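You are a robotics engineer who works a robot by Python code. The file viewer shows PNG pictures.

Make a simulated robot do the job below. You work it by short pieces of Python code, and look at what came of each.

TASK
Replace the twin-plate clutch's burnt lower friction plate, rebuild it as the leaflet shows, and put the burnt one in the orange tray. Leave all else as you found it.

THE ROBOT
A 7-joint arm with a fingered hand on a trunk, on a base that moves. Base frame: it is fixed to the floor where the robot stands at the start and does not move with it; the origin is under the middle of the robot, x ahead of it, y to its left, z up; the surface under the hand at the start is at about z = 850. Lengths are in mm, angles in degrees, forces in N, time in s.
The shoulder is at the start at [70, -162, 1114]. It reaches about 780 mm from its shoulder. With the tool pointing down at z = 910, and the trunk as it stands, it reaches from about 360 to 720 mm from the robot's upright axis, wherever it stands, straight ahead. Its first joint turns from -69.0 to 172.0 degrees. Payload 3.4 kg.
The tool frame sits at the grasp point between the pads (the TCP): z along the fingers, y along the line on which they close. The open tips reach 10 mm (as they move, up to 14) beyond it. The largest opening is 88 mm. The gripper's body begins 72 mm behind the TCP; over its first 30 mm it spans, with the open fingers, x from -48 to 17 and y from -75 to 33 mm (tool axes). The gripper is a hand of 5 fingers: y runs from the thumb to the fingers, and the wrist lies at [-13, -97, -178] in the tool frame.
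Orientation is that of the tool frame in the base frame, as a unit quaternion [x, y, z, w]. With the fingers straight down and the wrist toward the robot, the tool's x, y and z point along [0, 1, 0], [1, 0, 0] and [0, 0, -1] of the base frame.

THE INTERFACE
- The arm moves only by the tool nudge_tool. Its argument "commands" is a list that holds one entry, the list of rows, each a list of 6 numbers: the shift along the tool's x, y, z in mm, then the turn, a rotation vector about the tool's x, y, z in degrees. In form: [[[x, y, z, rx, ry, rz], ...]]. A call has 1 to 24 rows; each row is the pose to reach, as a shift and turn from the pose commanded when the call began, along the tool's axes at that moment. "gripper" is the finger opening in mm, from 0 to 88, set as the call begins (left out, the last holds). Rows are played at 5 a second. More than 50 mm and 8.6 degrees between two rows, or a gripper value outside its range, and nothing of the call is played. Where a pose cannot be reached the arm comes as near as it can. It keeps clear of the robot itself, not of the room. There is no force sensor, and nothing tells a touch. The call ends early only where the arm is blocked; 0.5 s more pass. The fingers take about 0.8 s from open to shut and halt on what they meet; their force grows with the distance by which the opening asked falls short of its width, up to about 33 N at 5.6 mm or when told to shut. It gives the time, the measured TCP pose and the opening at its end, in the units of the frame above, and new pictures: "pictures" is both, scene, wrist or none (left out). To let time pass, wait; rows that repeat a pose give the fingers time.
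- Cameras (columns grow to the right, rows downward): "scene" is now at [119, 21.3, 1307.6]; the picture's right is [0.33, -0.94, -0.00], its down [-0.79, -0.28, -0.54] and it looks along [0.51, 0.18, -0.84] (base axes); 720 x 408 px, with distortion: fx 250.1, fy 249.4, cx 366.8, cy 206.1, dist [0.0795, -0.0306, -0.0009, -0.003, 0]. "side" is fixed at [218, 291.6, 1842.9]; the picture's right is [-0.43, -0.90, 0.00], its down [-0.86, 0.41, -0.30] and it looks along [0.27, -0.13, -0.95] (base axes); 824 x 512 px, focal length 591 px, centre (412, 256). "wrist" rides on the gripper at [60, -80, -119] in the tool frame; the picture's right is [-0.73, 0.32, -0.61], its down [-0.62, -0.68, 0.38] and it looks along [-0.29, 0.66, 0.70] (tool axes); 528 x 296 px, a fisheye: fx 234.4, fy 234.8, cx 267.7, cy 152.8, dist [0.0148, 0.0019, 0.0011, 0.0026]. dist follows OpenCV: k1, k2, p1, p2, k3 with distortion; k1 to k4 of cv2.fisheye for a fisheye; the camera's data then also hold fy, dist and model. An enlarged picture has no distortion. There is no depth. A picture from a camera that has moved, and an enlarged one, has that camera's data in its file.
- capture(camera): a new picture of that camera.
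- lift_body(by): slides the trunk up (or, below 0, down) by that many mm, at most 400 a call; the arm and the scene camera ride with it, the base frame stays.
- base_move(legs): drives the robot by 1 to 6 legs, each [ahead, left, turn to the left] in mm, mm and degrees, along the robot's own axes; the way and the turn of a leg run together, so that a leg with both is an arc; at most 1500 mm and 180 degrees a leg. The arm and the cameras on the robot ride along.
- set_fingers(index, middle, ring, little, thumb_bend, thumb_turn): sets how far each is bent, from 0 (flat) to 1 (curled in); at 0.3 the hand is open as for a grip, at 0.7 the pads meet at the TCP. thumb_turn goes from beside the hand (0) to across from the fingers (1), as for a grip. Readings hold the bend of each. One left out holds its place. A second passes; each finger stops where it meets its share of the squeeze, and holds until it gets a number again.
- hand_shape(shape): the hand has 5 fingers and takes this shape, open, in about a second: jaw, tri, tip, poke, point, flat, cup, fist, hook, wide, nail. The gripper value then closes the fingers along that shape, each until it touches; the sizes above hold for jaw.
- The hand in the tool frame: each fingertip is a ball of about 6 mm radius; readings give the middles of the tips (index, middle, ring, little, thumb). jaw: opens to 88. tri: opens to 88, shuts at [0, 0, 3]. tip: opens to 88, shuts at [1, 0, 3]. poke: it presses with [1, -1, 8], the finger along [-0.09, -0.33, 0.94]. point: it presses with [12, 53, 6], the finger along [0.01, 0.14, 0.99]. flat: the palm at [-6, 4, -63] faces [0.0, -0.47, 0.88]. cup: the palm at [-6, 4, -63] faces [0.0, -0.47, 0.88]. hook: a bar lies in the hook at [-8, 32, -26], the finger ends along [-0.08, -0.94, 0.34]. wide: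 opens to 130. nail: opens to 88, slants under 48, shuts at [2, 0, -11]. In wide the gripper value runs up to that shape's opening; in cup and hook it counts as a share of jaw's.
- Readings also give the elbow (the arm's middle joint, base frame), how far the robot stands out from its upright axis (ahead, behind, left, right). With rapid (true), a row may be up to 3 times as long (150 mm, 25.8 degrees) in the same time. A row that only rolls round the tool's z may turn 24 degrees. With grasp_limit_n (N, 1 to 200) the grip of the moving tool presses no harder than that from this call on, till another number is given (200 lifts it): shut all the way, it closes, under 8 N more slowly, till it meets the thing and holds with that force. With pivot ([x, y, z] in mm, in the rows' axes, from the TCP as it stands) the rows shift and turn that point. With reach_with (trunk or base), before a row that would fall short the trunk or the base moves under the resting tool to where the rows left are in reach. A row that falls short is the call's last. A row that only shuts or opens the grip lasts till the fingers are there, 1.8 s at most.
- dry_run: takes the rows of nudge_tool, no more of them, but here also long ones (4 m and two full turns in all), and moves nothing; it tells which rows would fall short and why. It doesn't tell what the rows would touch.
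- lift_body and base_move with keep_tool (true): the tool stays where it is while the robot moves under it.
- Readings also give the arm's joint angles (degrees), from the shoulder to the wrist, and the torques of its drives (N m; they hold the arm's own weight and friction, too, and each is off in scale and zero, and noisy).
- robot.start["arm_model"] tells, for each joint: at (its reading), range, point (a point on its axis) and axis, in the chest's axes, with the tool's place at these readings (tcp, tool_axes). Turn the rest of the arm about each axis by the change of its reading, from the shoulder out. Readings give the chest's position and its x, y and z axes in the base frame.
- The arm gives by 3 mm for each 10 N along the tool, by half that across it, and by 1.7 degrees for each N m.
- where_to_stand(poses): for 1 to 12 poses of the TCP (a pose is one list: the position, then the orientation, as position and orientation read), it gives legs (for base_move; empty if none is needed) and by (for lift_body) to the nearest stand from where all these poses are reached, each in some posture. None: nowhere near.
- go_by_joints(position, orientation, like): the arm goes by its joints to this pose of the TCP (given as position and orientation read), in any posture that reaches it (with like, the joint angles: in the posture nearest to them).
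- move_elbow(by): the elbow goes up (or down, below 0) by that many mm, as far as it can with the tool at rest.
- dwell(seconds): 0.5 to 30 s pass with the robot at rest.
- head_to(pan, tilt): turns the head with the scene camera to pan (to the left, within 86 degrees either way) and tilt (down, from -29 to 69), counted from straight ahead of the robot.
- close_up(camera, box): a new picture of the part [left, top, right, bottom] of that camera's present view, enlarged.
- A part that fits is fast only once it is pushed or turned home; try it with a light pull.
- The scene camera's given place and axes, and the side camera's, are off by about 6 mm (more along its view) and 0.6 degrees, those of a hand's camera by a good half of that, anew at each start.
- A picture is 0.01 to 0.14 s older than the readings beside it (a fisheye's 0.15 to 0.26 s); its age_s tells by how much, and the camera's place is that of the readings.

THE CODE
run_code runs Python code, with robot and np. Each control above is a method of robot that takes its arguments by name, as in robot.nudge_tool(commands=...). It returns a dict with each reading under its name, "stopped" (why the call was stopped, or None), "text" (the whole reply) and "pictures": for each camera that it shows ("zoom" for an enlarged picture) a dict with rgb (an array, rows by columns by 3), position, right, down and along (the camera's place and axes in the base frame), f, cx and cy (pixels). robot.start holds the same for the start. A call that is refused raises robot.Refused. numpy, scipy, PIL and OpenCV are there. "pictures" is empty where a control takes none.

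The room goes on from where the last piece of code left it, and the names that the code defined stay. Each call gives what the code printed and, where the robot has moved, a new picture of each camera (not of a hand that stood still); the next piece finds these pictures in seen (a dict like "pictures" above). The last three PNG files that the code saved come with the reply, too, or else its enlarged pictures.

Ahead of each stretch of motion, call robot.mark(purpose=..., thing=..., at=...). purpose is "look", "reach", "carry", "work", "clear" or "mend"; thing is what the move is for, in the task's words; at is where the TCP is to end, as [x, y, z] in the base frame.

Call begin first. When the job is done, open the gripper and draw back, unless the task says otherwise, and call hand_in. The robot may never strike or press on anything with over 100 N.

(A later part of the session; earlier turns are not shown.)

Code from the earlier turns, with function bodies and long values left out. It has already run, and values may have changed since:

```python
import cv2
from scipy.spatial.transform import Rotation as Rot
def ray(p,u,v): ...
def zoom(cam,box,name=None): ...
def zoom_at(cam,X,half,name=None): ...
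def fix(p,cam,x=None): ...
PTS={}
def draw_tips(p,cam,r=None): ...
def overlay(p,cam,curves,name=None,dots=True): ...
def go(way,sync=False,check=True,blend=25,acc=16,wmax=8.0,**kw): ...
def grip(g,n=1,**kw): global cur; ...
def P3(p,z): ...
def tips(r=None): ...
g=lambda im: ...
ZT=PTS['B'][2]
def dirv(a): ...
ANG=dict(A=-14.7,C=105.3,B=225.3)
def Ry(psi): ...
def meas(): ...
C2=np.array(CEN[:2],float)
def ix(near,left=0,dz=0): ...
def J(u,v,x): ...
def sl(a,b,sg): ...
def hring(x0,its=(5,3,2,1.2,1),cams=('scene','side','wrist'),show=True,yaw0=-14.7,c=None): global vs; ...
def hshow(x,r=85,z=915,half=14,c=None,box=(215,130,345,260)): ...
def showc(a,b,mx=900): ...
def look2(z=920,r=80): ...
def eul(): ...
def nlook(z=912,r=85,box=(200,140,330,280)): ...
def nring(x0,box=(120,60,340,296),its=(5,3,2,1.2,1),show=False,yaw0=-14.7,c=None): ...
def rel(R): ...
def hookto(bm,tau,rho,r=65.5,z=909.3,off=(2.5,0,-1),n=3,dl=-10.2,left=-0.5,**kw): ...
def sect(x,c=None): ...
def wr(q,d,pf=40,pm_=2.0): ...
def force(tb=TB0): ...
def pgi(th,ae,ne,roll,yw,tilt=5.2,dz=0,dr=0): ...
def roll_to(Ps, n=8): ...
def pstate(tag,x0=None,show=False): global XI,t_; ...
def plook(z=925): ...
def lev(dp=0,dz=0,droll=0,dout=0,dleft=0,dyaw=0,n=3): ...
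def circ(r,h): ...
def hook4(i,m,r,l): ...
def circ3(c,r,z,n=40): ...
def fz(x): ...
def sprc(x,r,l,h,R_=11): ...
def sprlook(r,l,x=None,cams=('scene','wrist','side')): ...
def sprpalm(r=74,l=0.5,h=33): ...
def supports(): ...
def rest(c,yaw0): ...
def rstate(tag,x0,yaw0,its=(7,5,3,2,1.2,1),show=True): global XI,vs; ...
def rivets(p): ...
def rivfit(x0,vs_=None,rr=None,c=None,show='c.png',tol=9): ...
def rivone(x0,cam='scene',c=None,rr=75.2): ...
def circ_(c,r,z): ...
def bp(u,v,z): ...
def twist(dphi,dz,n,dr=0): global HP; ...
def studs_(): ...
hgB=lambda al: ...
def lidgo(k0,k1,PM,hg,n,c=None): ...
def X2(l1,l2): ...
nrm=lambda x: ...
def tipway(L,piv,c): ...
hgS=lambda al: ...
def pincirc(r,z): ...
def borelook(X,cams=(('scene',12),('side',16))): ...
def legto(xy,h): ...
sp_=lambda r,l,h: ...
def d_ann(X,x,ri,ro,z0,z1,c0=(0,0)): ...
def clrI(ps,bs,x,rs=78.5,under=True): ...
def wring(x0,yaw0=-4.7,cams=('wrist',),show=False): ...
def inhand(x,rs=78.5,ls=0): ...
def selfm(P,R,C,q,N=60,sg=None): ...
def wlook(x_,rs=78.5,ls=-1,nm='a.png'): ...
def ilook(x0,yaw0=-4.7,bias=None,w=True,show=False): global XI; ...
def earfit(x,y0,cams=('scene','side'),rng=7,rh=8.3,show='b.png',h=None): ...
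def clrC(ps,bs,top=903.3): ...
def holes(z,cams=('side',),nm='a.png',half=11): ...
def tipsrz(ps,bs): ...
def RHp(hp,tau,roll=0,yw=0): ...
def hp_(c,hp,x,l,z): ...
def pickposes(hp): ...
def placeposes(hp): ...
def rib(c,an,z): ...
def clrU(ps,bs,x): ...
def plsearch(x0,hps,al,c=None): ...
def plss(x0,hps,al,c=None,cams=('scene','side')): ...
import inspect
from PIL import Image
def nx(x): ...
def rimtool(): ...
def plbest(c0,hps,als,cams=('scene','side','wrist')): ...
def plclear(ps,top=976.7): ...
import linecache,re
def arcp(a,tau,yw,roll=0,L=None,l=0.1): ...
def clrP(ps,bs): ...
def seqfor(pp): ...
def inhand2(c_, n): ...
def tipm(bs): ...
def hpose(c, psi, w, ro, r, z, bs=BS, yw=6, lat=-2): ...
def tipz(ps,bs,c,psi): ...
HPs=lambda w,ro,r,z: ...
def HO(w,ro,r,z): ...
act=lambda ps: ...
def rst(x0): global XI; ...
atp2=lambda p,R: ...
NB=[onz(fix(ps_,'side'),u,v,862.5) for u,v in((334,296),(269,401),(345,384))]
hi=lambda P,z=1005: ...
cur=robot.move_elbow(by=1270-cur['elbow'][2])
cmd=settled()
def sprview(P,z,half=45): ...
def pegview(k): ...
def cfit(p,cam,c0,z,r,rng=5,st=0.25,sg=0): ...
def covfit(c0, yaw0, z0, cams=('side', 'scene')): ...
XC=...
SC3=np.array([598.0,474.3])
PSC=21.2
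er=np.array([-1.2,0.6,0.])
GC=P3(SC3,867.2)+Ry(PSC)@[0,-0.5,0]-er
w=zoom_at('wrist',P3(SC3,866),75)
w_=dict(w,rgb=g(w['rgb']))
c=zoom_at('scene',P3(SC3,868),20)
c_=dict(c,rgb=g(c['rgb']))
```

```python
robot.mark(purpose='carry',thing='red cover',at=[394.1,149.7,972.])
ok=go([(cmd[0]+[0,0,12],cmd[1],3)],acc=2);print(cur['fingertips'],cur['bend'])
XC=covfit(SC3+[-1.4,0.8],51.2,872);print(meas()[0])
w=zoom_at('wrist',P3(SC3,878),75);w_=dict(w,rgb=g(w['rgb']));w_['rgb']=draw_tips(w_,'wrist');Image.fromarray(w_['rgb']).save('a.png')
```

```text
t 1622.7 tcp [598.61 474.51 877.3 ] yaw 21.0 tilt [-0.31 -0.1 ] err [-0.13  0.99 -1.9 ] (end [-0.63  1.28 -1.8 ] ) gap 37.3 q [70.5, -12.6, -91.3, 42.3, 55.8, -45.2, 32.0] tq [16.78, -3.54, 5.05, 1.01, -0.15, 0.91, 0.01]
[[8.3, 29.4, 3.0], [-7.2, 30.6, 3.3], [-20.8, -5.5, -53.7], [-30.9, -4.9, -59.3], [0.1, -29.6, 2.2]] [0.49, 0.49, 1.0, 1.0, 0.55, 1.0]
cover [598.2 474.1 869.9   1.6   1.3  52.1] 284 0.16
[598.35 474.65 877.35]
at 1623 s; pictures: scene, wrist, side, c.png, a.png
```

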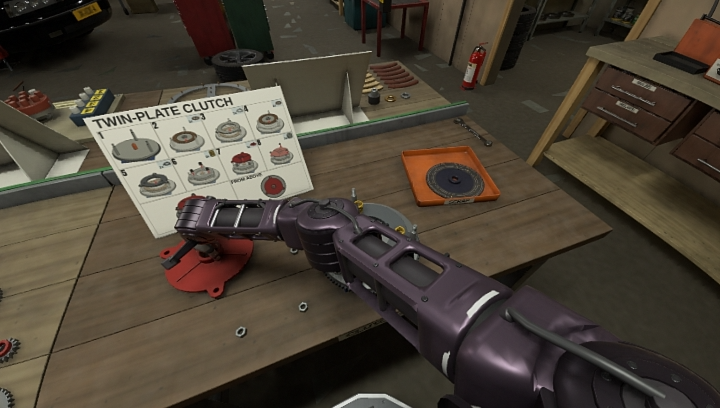

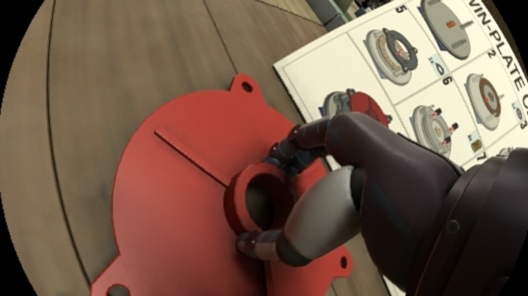

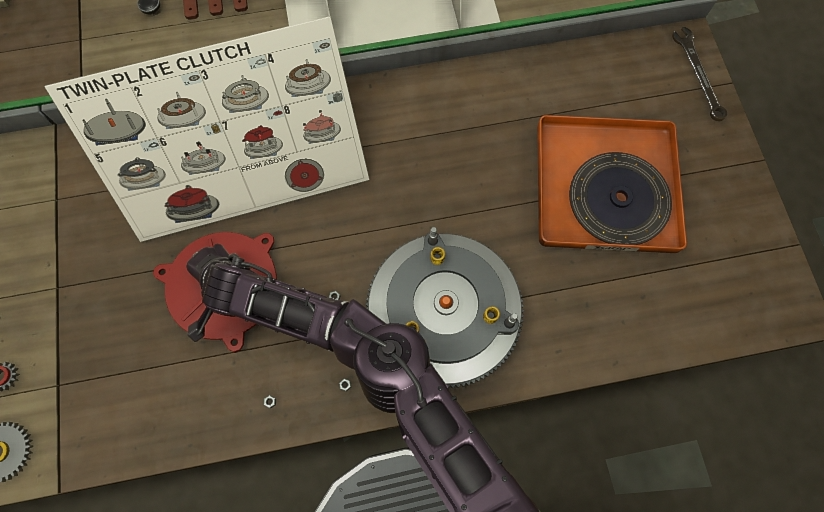

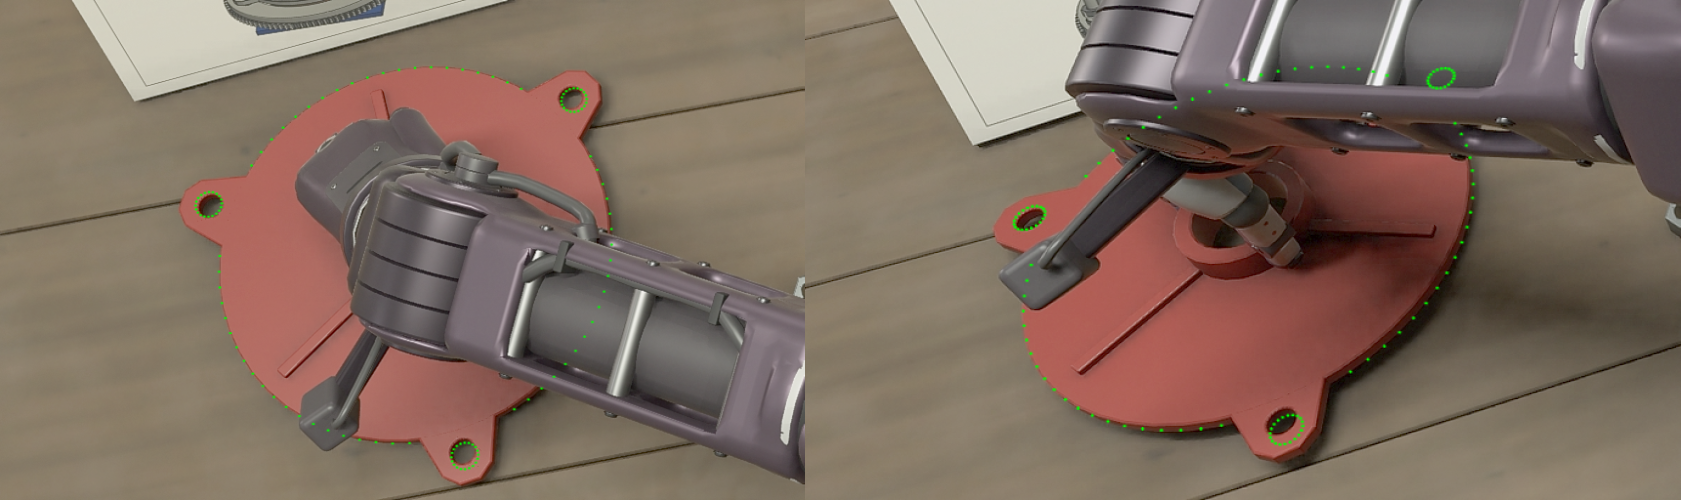

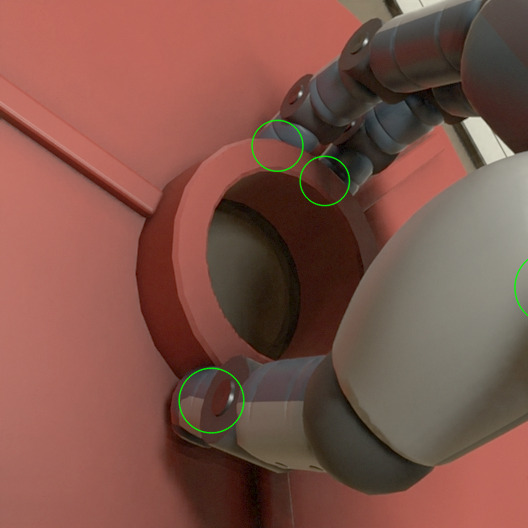

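```python
PS2=21.2+105.3-51.8
W=[(P3(SC3+[-12,-12],975),Ry(24),20,35),(P3(C2+[25,45],1022),Ry(PS2-5),28,30),(P3(C2,1018),Ry(PS2),16,8),(P3(C2,1004),Ry(PS2),7)]
ok=go(W,acc=4.5,wmax=4.5);print(cur['fingertips'],cur['bend'])
XC=covfit(C2,105.3,994);XC=covfit(XC[:2],XC[5],XC[2]);print(meas()[0])
w=zoom_at('wrist',cmd[0],75);w_=dict(w,rgb=g(w['rgb']));w_['rgb']=draw_tips(w_,'wrist');Image.fromarray(w_['rgb']).save('a.png')
```

```text
t 1629.7 tcp [ 393.98  151.57 1003.64] yaw 74.6 tilt [-0.21  0.24] err [-0.17  1.84 -0.36] (end [-0.94  3.07 -0.9 ] ) gap 36.2 q [76.1, 58.5, -77.7, 100.2, 111.6, -67.4, -52.4] tq [13.05, 0.42, 7.98, 0.75, 0.87, 0.56, 0.08]
[[6.0, 28.4, 3.2], [-7.2, 30.6, 3.3], [-21.0, -2.7, -55.0], [-30.8, -3.7, -59.3], [-0.5, -29.8, 3.0]] [0.5, 0.49, 1.0, 1.0, 0.55, 1.0]
cover [396.2 152.3 992.1  -0.2   0.5 107.7] 326 0.16
cover [396.2 152.3 992.   -0.2   0.5 107.7] 328 0.17
[ 393.59  152.19 1003.37]
at 1630 s; pictures: scene, wrist, side, c.png, a.png
```

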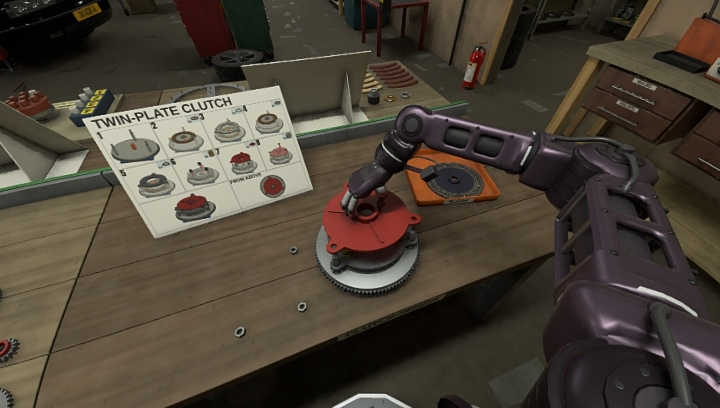

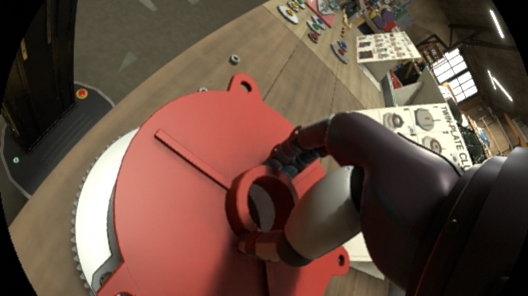

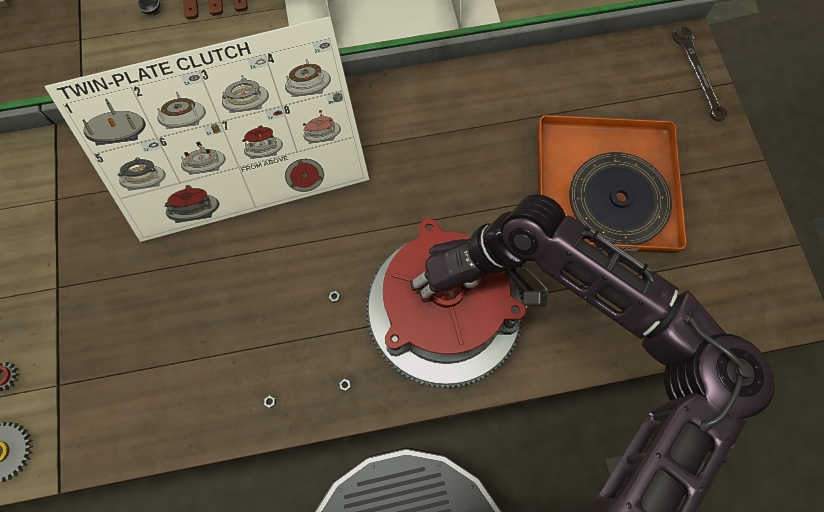

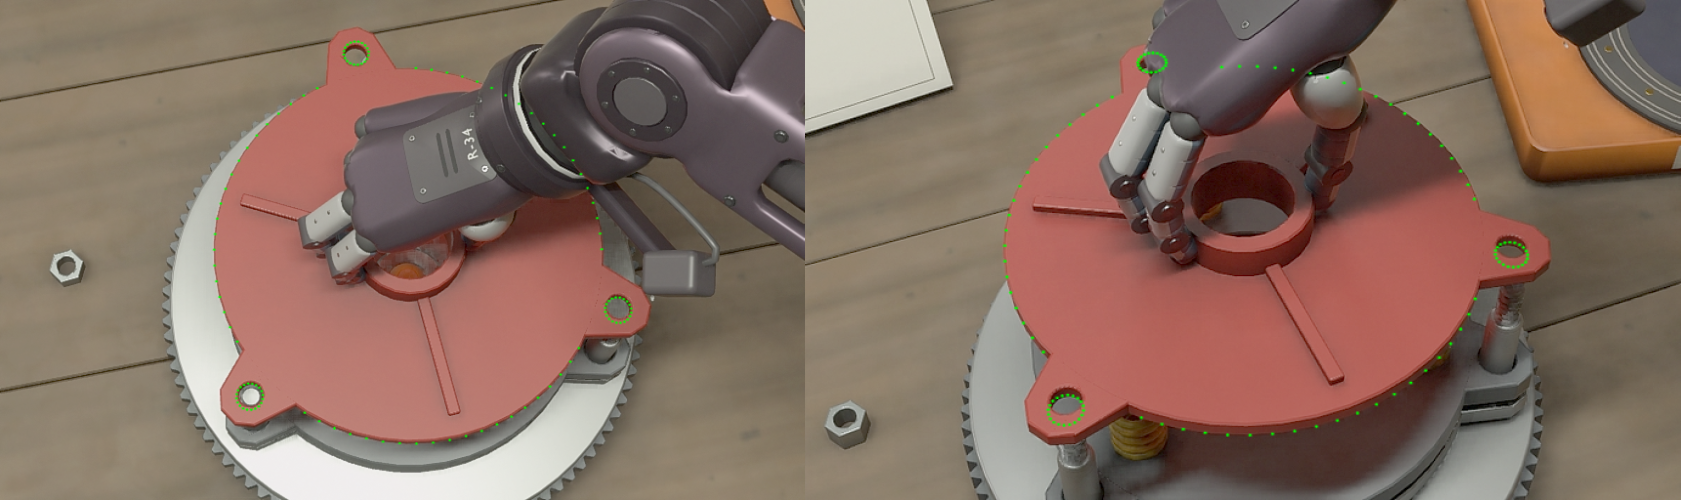

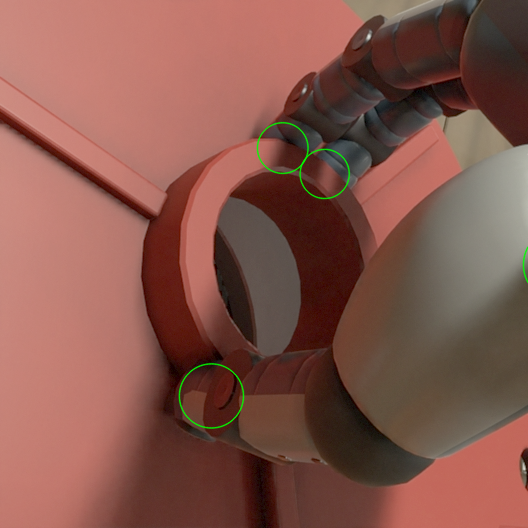

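```python
PS2-=2.5
ok=go([(cmd[0]+[-1.6,-2.9,-6],Ry(PS2),4)],acc=3);print(cur['fingertips'])
def covholes(z):
    ims=[];out=[]
    for cam,half in(('side',11),('scene',7)):
        row=[]
        for k in 'CAB':
            p=zoom_at(cam,P3(PTS[k],z),half);im=overlay(dict(p,rgb=g(p['rgb'])),cam,[circ3(PTS[k],6.5,z),circ3(PTS[k],4.2,976.7)])
            if cam=='side': h,s_=cfit(p,cam,PTS[k],z,6.5,rng=4,st=.33);out.append(h-PTS[k][:2])
            H,W=im.shape[:2];im=im[:,(W-H)//2:(W+H)//2] if W>H else im
            row.append(cv2.resize(im,(440,440),interpolation=cv2.INTER_AREA))
        ims.append(np.hstack(row))
    Image.fromarray(np.vstack(ims)).save('a.png');out=np.array(out);tg=np.array([dirv(ANG[k]+90)[:2] for k in 'CAB'])
    print(out.round(1),'shift',out.mean(0).round(1),'turn',np.degrees((out*tg).sum(1).mean()/105.4).round(2));return out
ANG=dict(A=-14.7,C=105.3,B=225.3)
o_=covholes(meas()[0][2]-9.8)
```

```text
t 1630.8 tcp [393.7  147.35 998.14] yaw 72.5 tilt [-0.1  0.2] err [1.16 0.52 0.14] (end [-0.44  0.57 -0.5 ] ) gap 36.2 q [75.3, 59.6, -77.9, 101.0, 110.5, -65.7, -51.1] tq [12.15, 1.53, 8.07, 0.4, 0.84, 0.64, 0.03]
[[6.0, 28.4, 3.2], [-7.2, 30.6, 3.3], [-21.0, -2.7, -55.0], [-30.8, -3.7, -59.3], [-0.1, -29.0, 2.9]]
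[[ 0.3 -2. ]
 [-0.7  0.3]
 [ 1.6 -2.3]] shift [ 0.4 -1.4] turn 0.57
at 1631 s; pictures: scene, wrist, side, a.png
```

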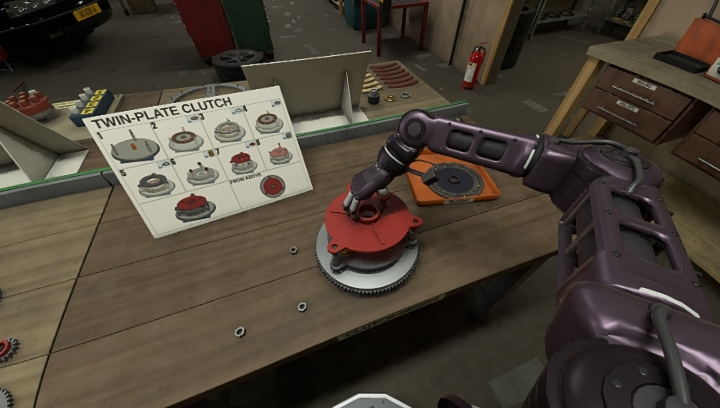

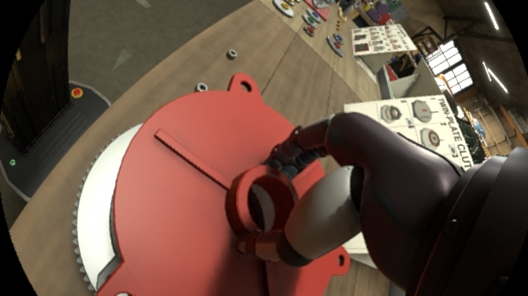

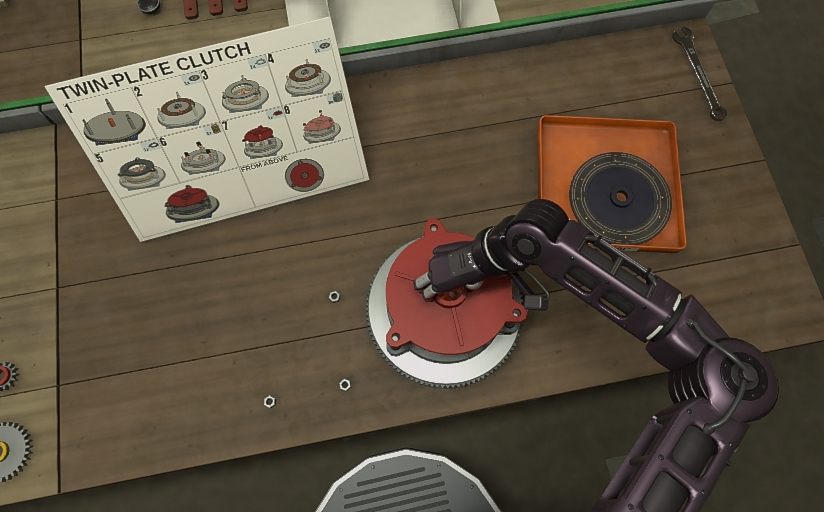

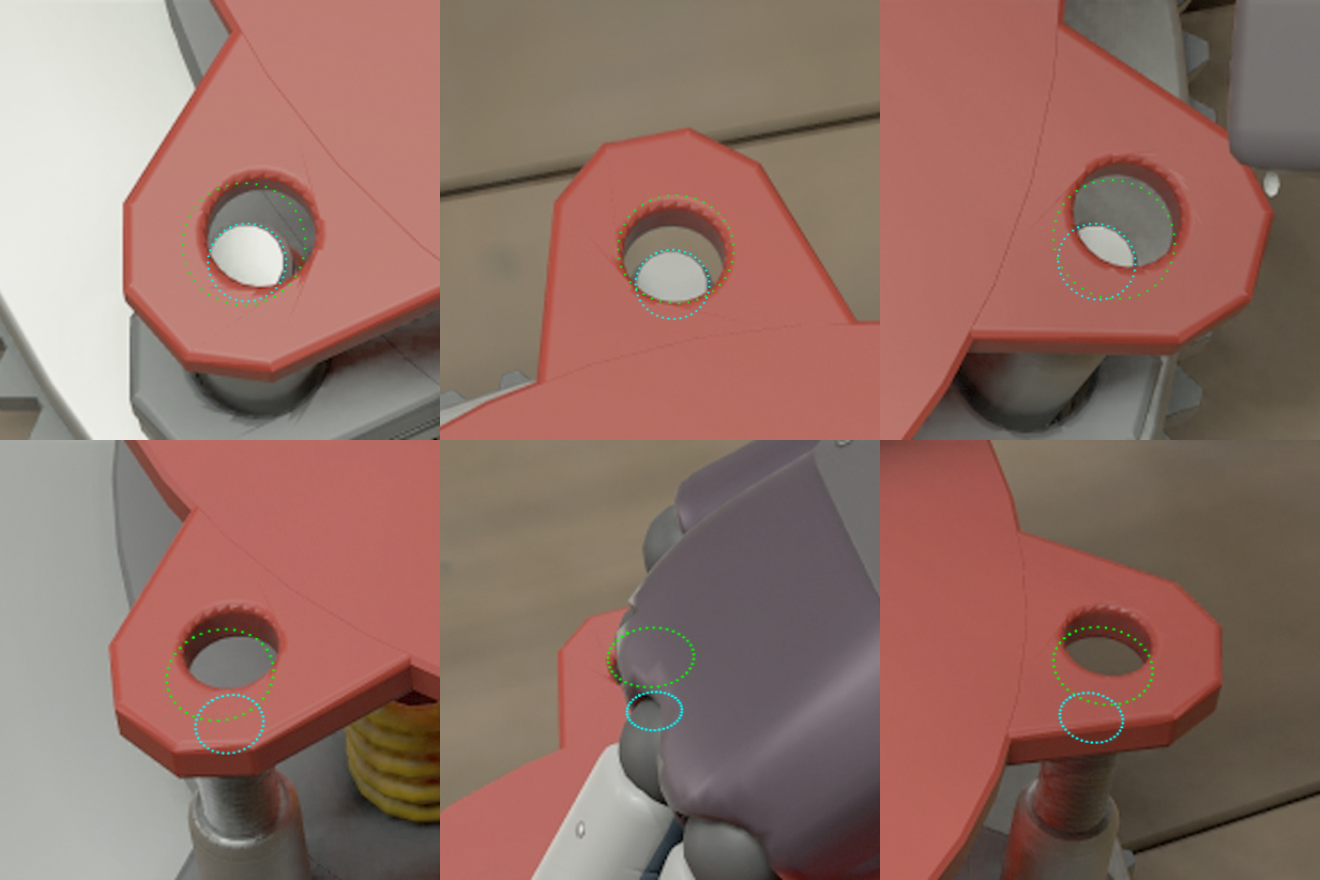

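```python
z0=meas()[0][2]-9.8
def tile(cam,half,k,u,v):
    p=zoom_at(cam,P3(PTS[k],z0),half);H,W=p['rgb'].shape[:2];return ray(fix(p,cam),(W-H)//2+u*H/440,v*H/440)
def meet(r1,r2):
    A=np.array([r1[1],-r2[1]]).T;t=np.linalg.lstsq(A,r2[0]-r1[0],rcond=None)[0];return (r1[0]+t[0]*r1[1]+r2[0]+t[1]*r2[1])/2
for k,s1,s2,t1 in(('C',(260,230),(231,206),(248,263)),('B',(247,212),(228,200),(217,262))):
    X=meet(tile('side',11,k,*s1),tile('scene',7,k,*s2));print(k,(X-P3(PTS[k],0)).round(1))
    o,d=tile('side',11,k,*s1);print([ (o+d*(z-o[2])/d[2]-P3(PTS[k],0)).round(1).tolist() for z in(988,990,992)])
o,d=tile('side',11,'A',233,252);print('A',[ (o+d*(z-o[2])/d[2]-P3(PTS['A'],0)).round(1).tolist() for z in(984,986,988,990)],z0)
```

```text
C [ -0.3  -2.  992.9]
[[0.5, -2.2, 988.0], [0.2, -2.1, 990.0], [-0.1, -2.0, 992.0]]
B [  1.7  -2.2 989.9]
[[2.0, -2.7, 988.0], [1.7, -2.2, 990.0], [1.5, -1.7, 992.0]]
A [[1.1, -0.4, 984.0], [0.4, 0.0, 986.0], [-0.2, 0.4, 988.0], [-0.9, 0.8, 990.0]] 988.0186500339801
at 1631 s; pictures: 7192_zoom.png, 7194_zoom.png, 7196_zoom.png
```

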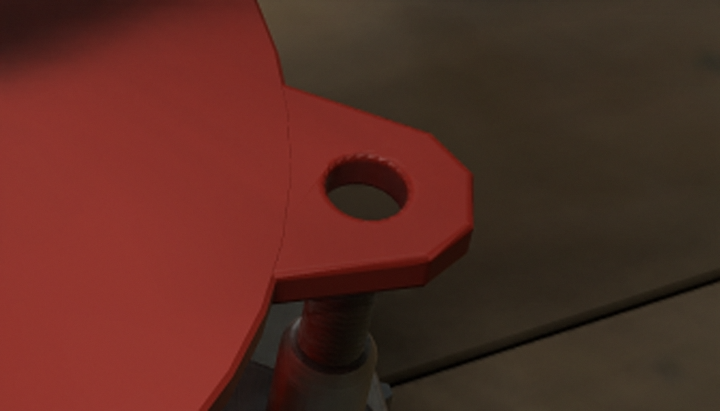

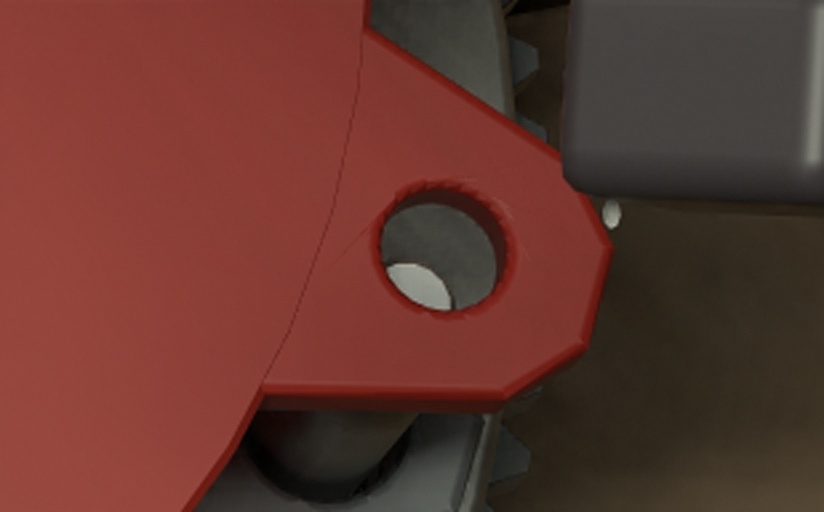

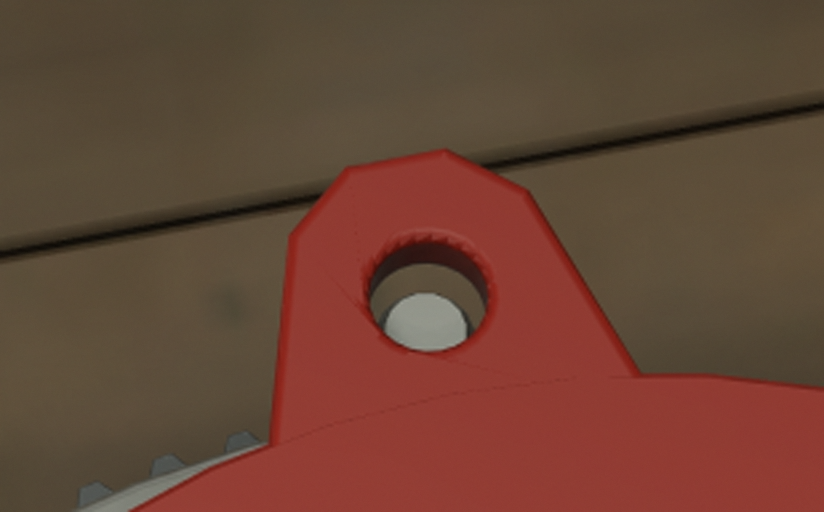

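```python
gr=np.array([-.041,.028])*0.75;Q=Rot.from_rotvec([-gr[1],gr[0],0]).as_matrix();print((Q@np.array([-105.,0,0]))[2],(Q@np.array([0,105.,0]))[2])
PS2-=0.7;Rc=Q@Ry(PS2);pc_=cmd[0]+[-0.6,1.4,0]
ok=go([(pc_+[0,0,-0.5],Rc,2,0.5),(pc_+[0,0,-13],Rc,3)],acc=2.5,wmax=2);print(cur['fingertips'],cur['joint torques'])
o_=covholes(meas()[0][2]-9.3)
```

```text
-3.22800390778174 -2.2044904736070428
t 1633.5 tcp [392.   148.72 986.35] yaw 71.6 tilt [ 1.78 -1.17] err [0.05 0.49 1.35] (end [-1.14  0.67 -0.2 ] ) gap 36.2 q [73.8, 60.4, -78.4, 103.4, 107.0, -62.3, -49.7] tq [11.88, 1.68, 8.01, 0.49, 0.83, 0.62, -0.01]
[[6.0, 28.4, 3.2], [-7.2, 30.6, 3.3], [-21.0, -2.7, -55.0], [-30.8, -3.7, -59.3], [-0.1, -29.0, 2.9]] [11.88, 1.68, 8.01, 0.49, 0.83, 0.62, -0.01]
[[ 0.9 -0. ]
 [-0.7 -0. ]
 [-0.   0.3]] shift [0.1 0.1] turn -0.25
at 1633 s; pictures: scene, wrist, side, a.png
```

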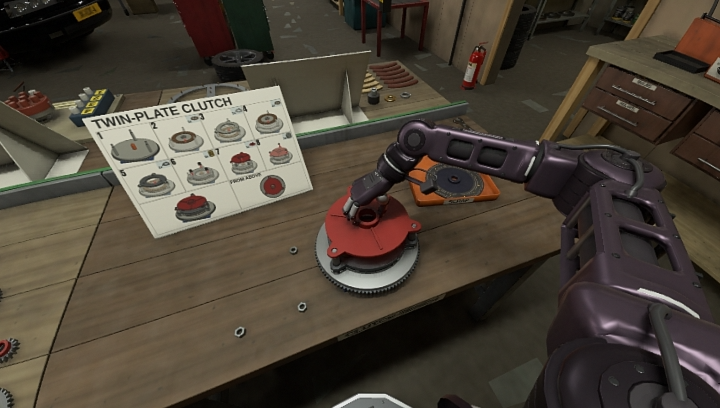

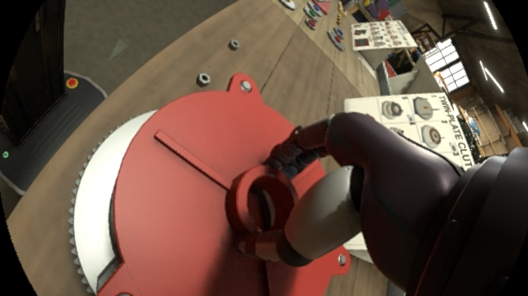

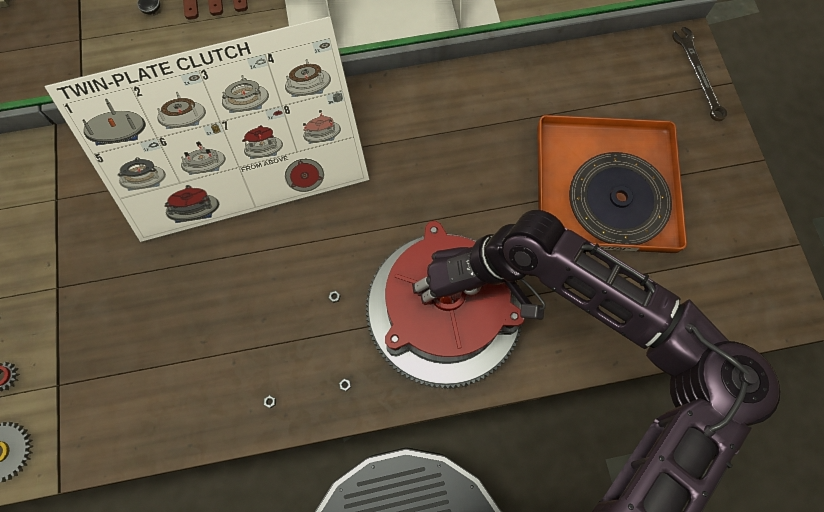

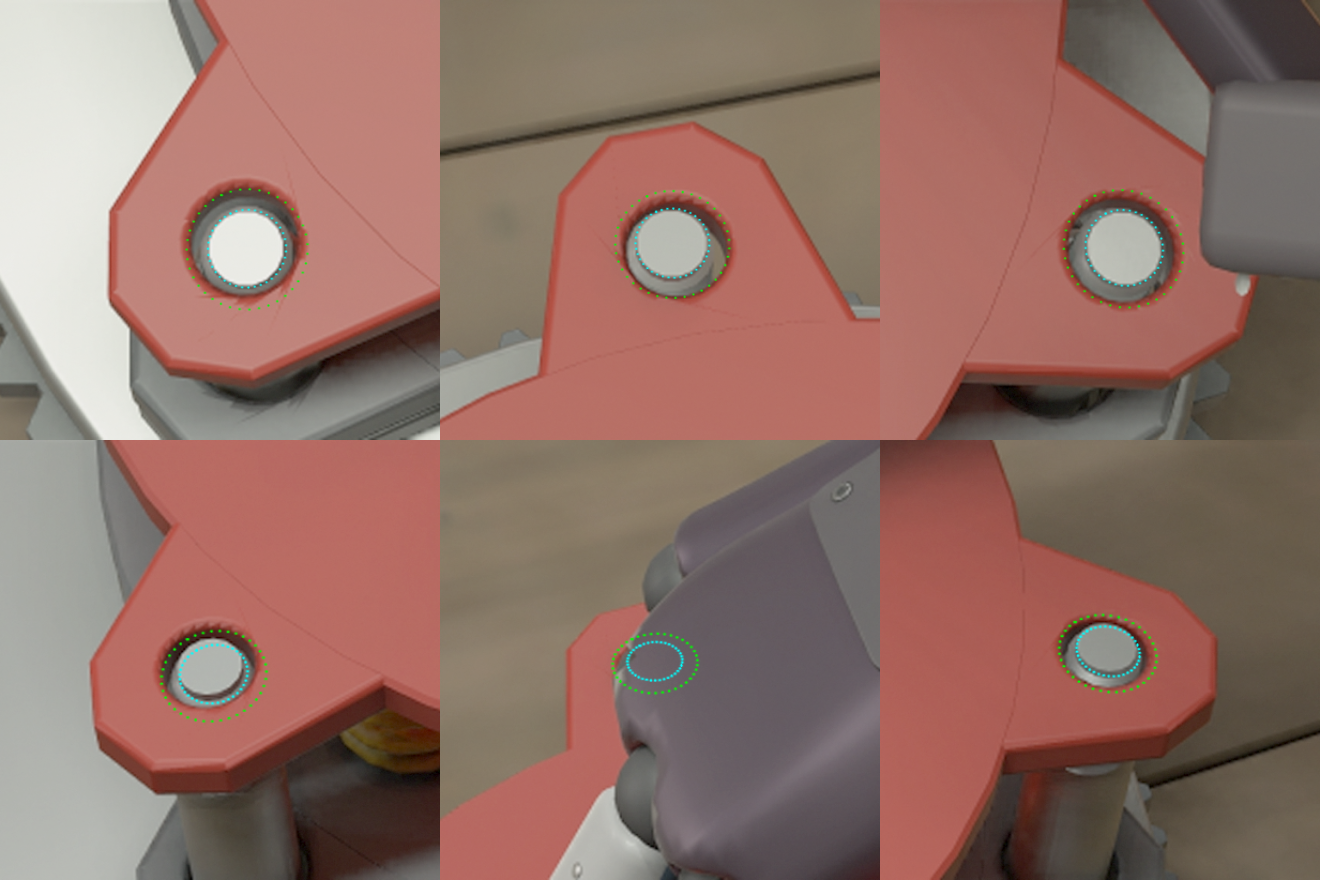

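```python
ok=go([(cmd[0]+[0,0,-15],cmd[1],3.5)],acc=2.5);print(cur['fingertips'],cur['joint torques'])
o_=covholes(962.0)
```

```text
t 1634.7 tcp [391.4  150.9  972.65] yaw 71.7 tilt [ 1.85 -1.06] err [-0.54  2.67  2.65] (end [-1.44  1.87  2.  ] ) gap 36.2 q [72.0, 60.2, -78.7, 103.0, 106.2, -60.8, -50.8] tq [10.8, 2.04, 7.14, 0.26, 0.55, 0.46, -0.03]
[[6.0, 28.4, 3.2], [-7.2, 30.6, 3.3], [-21.0, -2.7, -55.0], [-30.8, -3.7, -59.3], [-0.1, -29.0, 2.9]] [10.8, 2.04, 7.14, 0.26, 0.55, 0.46, -0.03]
[[-0.   0.3]
 [-0.4  0.3]
 [ 0.3 -1. ]] shift [-0.  -0.2] turn 0.2
at 1635 s; pictures: scene, wrist, side, a.png
```

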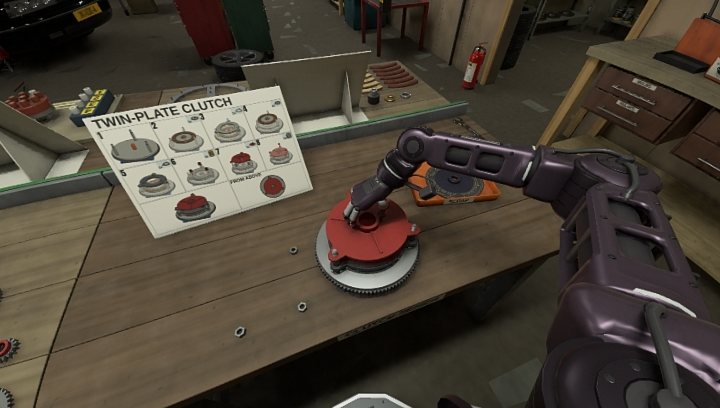

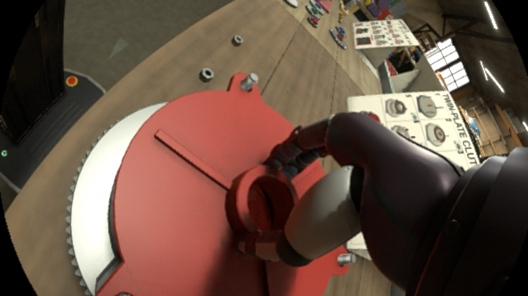

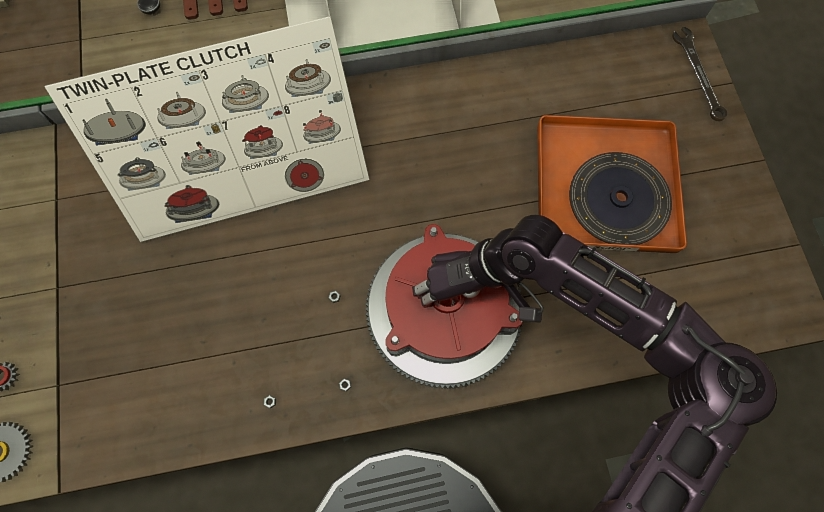

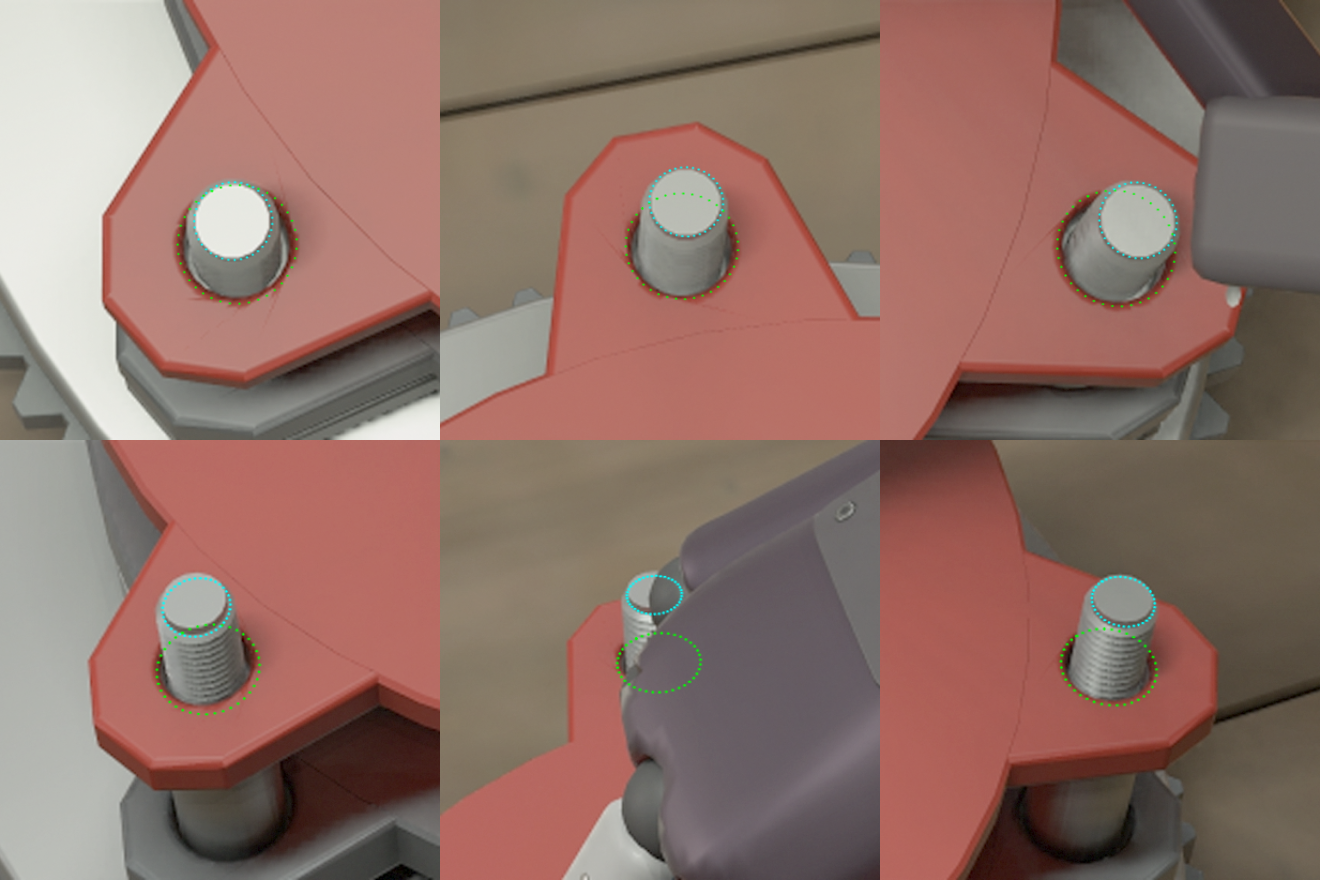

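```python
ok=go([(cmd[0]+[0,0,-1],cmd[1],2)],acc=3)
robot.mark(purpose='clear',thing='red cover',at=[405.,175.,1015.])
grip(68,1)
ok=go([(cmd[0]+[0,0,22],Ry(PS2),12,8),(P3(C2+[5,40],1015),Ry(55),30)],acc=12)
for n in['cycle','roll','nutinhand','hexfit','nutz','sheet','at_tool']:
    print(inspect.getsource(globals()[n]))
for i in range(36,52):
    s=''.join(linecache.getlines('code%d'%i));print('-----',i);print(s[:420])
```

```text
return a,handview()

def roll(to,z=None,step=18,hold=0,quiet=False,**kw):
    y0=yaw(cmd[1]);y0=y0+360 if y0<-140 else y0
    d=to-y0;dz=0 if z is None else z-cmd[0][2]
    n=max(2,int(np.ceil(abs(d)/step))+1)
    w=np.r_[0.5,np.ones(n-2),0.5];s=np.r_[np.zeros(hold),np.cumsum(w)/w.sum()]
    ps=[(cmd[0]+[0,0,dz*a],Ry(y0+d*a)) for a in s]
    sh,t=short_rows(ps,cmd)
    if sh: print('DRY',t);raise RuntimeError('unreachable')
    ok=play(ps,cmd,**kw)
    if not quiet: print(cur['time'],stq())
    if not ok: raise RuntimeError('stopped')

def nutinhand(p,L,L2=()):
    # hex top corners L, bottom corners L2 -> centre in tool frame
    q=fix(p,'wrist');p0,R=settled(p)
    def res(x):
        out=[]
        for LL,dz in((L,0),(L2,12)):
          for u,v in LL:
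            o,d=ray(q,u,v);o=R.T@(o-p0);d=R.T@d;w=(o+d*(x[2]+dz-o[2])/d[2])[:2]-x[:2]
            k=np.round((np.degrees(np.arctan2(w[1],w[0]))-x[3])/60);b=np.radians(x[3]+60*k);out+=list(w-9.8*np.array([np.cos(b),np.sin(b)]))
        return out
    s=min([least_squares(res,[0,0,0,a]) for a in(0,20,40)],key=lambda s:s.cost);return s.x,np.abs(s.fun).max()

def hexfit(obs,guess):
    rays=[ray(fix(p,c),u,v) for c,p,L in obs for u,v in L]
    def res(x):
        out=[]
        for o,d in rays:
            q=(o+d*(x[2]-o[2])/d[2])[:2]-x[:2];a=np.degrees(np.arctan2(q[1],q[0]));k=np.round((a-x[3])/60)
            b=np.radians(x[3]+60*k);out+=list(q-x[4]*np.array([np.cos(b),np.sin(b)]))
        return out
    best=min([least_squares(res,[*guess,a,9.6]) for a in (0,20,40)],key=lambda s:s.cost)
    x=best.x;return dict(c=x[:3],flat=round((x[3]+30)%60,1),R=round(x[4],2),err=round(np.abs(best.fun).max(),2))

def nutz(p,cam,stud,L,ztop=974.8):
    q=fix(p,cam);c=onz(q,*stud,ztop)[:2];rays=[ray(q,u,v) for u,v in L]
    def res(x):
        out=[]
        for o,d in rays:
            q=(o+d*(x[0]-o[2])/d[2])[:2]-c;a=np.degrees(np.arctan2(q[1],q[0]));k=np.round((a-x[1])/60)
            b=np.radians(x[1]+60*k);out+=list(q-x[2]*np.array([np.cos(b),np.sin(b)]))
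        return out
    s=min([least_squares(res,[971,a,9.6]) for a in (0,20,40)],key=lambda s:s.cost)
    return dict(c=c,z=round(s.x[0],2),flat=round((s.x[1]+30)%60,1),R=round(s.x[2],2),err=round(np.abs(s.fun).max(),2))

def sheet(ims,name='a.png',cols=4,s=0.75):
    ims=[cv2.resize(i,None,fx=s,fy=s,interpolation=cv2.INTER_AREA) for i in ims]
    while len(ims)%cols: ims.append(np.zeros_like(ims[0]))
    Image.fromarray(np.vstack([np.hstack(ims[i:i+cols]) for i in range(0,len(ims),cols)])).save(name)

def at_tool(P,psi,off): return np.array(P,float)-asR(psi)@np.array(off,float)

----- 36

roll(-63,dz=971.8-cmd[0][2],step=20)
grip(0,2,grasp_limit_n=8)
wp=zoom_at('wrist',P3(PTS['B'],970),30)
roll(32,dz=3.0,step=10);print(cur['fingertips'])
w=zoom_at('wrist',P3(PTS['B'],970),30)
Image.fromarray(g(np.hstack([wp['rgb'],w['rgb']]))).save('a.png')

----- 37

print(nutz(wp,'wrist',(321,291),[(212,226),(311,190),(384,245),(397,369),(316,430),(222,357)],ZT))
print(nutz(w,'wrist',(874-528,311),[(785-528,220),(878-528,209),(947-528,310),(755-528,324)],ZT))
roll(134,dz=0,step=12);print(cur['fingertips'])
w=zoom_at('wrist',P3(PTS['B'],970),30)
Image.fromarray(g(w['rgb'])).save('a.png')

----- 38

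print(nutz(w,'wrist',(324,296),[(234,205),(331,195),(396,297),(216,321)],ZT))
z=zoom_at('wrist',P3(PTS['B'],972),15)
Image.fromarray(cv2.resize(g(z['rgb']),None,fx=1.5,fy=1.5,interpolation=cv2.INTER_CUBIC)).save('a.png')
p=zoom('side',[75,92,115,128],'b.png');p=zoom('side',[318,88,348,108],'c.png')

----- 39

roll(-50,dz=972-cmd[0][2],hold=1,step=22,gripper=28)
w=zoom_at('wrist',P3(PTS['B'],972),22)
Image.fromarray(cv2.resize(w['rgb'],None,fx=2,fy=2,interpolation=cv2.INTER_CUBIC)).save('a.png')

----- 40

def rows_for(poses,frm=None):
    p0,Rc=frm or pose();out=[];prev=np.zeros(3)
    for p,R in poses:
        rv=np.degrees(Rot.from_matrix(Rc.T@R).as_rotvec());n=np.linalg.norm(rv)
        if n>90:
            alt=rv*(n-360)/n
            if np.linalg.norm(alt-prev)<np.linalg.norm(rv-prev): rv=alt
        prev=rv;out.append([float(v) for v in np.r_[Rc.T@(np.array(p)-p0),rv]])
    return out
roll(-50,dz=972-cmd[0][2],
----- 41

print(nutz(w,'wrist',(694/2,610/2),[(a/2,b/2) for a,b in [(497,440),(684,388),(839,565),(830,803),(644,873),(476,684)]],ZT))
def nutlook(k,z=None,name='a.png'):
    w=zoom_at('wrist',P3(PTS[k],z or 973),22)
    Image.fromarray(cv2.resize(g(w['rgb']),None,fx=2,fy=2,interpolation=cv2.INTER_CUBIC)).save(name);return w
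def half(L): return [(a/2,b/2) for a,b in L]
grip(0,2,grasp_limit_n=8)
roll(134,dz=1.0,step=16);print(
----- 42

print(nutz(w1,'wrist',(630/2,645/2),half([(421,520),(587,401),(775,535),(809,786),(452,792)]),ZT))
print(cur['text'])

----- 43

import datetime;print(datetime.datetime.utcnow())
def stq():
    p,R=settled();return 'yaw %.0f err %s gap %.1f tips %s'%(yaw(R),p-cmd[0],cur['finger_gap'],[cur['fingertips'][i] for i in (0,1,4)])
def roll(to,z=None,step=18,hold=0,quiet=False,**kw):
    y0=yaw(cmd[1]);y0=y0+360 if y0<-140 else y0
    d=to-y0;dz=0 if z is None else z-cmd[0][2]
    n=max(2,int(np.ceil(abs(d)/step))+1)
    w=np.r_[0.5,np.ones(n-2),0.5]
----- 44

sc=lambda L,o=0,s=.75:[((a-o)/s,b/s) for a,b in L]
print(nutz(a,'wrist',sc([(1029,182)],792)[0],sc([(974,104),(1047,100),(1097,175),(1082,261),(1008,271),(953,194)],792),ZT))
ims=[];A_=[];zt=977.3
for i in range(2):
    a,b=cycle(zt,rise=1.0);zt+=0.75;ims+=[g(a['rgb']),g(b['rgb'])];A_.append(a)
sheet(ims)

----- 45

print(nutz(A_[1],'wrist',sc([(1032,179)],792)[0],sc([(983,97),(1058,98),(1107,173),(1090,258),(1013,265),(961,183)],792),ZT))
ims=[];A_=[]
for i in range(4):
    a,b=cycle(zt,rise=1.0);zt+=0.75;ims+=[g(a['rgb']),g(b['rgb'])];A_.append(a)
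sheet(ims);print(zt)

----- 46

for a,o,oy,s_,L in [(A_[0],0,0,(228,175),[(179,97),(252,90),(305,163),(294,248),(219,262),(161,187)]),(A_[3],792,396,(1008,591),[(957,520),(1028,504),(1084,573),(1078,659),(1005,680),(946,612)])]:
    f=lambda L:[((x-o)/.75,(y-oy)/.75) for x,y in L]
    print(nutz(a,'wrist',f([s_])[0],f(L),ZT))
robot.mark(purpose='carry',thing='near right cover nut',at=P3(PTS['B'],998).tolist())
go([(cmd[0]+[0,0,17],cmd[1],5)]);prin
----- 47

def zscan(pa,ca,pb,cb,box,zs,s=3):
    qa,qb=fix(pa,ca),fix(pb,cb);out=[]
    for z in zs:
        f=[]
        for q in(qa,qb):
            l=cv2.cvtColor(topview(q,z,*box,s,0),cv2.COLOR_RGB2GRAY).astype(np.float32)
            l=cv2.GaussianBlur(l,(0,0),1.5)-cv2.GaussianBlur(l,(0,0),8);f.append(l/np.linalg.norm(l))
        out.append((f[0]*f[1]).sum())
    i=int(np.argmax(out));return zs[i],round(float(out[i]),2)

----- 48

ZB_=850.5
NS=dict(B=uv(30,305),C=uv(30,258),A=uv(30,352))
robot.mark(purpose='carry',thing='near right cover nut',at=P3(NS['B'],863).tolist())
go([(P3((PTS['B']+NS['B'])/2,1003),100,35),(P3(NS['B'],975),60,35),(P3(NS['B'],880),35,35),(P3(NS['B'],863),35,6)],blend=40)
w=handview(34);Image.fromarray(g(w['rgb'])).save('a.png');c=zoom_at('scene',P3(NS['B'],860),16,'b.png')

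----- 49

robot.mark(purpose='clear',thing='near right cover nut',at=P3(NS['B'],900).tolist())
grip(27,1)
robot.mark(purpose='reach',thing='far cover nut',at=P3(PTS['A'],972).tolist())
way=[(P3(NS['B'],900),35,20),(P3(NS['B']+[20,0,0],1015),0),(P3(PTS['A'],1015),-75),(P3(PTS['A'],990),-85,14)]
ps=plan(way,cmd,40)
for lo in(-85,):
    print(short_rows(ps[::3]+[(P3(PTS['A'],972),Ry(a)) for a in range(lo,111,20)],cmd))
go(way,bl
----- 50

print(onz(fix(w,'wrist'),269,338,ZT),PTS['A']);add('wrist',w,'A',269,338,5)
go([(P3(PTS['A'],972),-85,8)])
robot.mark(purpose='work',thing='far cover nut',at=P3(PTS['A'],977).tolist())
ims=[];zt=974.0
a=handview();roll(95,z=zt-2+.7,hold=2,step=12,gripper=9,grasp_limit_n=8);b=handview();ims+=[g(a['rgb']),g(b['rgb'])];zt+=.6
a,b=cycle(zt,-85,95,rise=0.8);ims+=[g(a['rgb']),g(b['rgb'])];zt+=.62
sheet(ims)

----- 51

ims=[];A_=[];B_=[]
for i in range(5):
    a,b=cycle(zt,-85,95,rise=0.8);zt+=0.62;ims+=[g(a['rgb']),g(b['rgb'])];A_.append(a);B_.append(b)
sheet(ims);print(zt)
at 1639 s; pictures: scene, wrist, side
```

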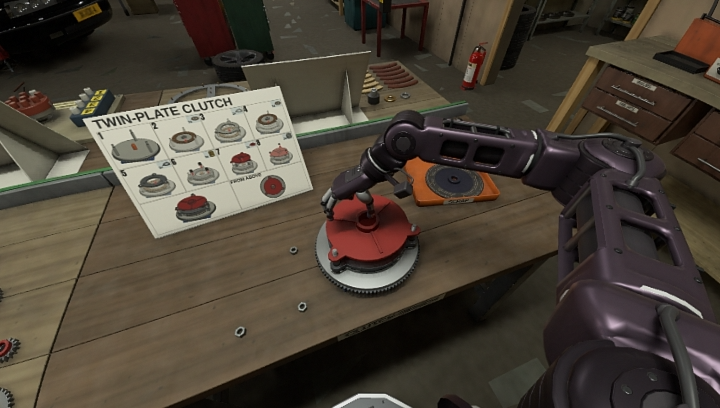

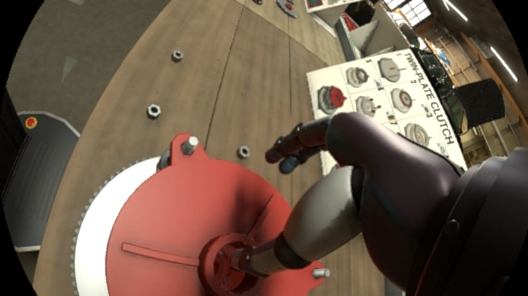

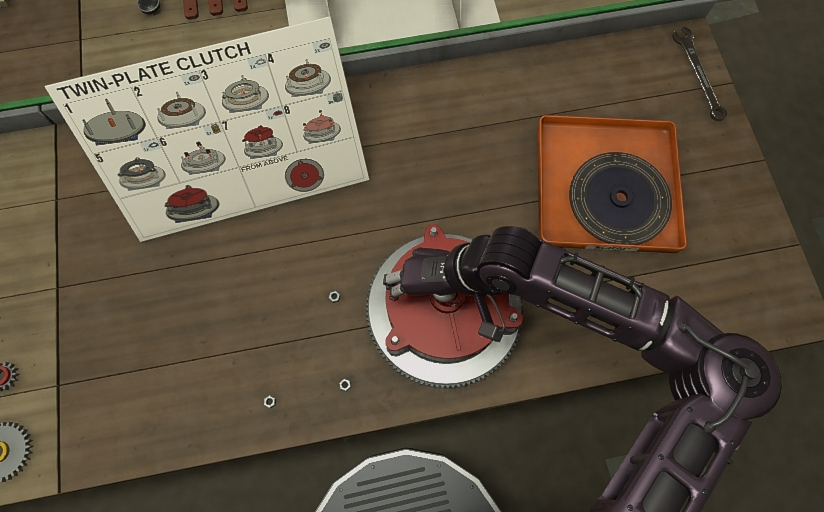

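```python
print(ZT)
p1=zoom('side',[290,85,365,160]);p2=zoom('scene',[258,130,306,178])
Image.fromarray(np.hstack([cv2.resize(g(p1['rgb']),None,fx=600/p1['rgb'].shape[0],fy=600/p1['rgb'].shape[0]),cv2.resize(g(p2['rgb']),None,fx=600/p2['rgb'].shape[0],fy=600/p2['rgb'].shape[0])])).save('a.png')
XC=covfit(C2,105.3,962.5)
NZ=[zoom_at('side',n,9) for n in NB];ims=[]
for p in NZ:
    H,W=p['rgb'].shape[:2];ims.append(g(p['rgb'])[:,(W-H)//2:(W+H)//2]);print(H,W)
Image.fromarray(np.hstack(ims)).save('b.png')
```

```text
976.7069121974389
cover [393.7 150.4 962.9   0.7   0.  105.6] 334 0.16
512 824
512 824
512 824
at 1639 s; pictures: c.png, b.png
```

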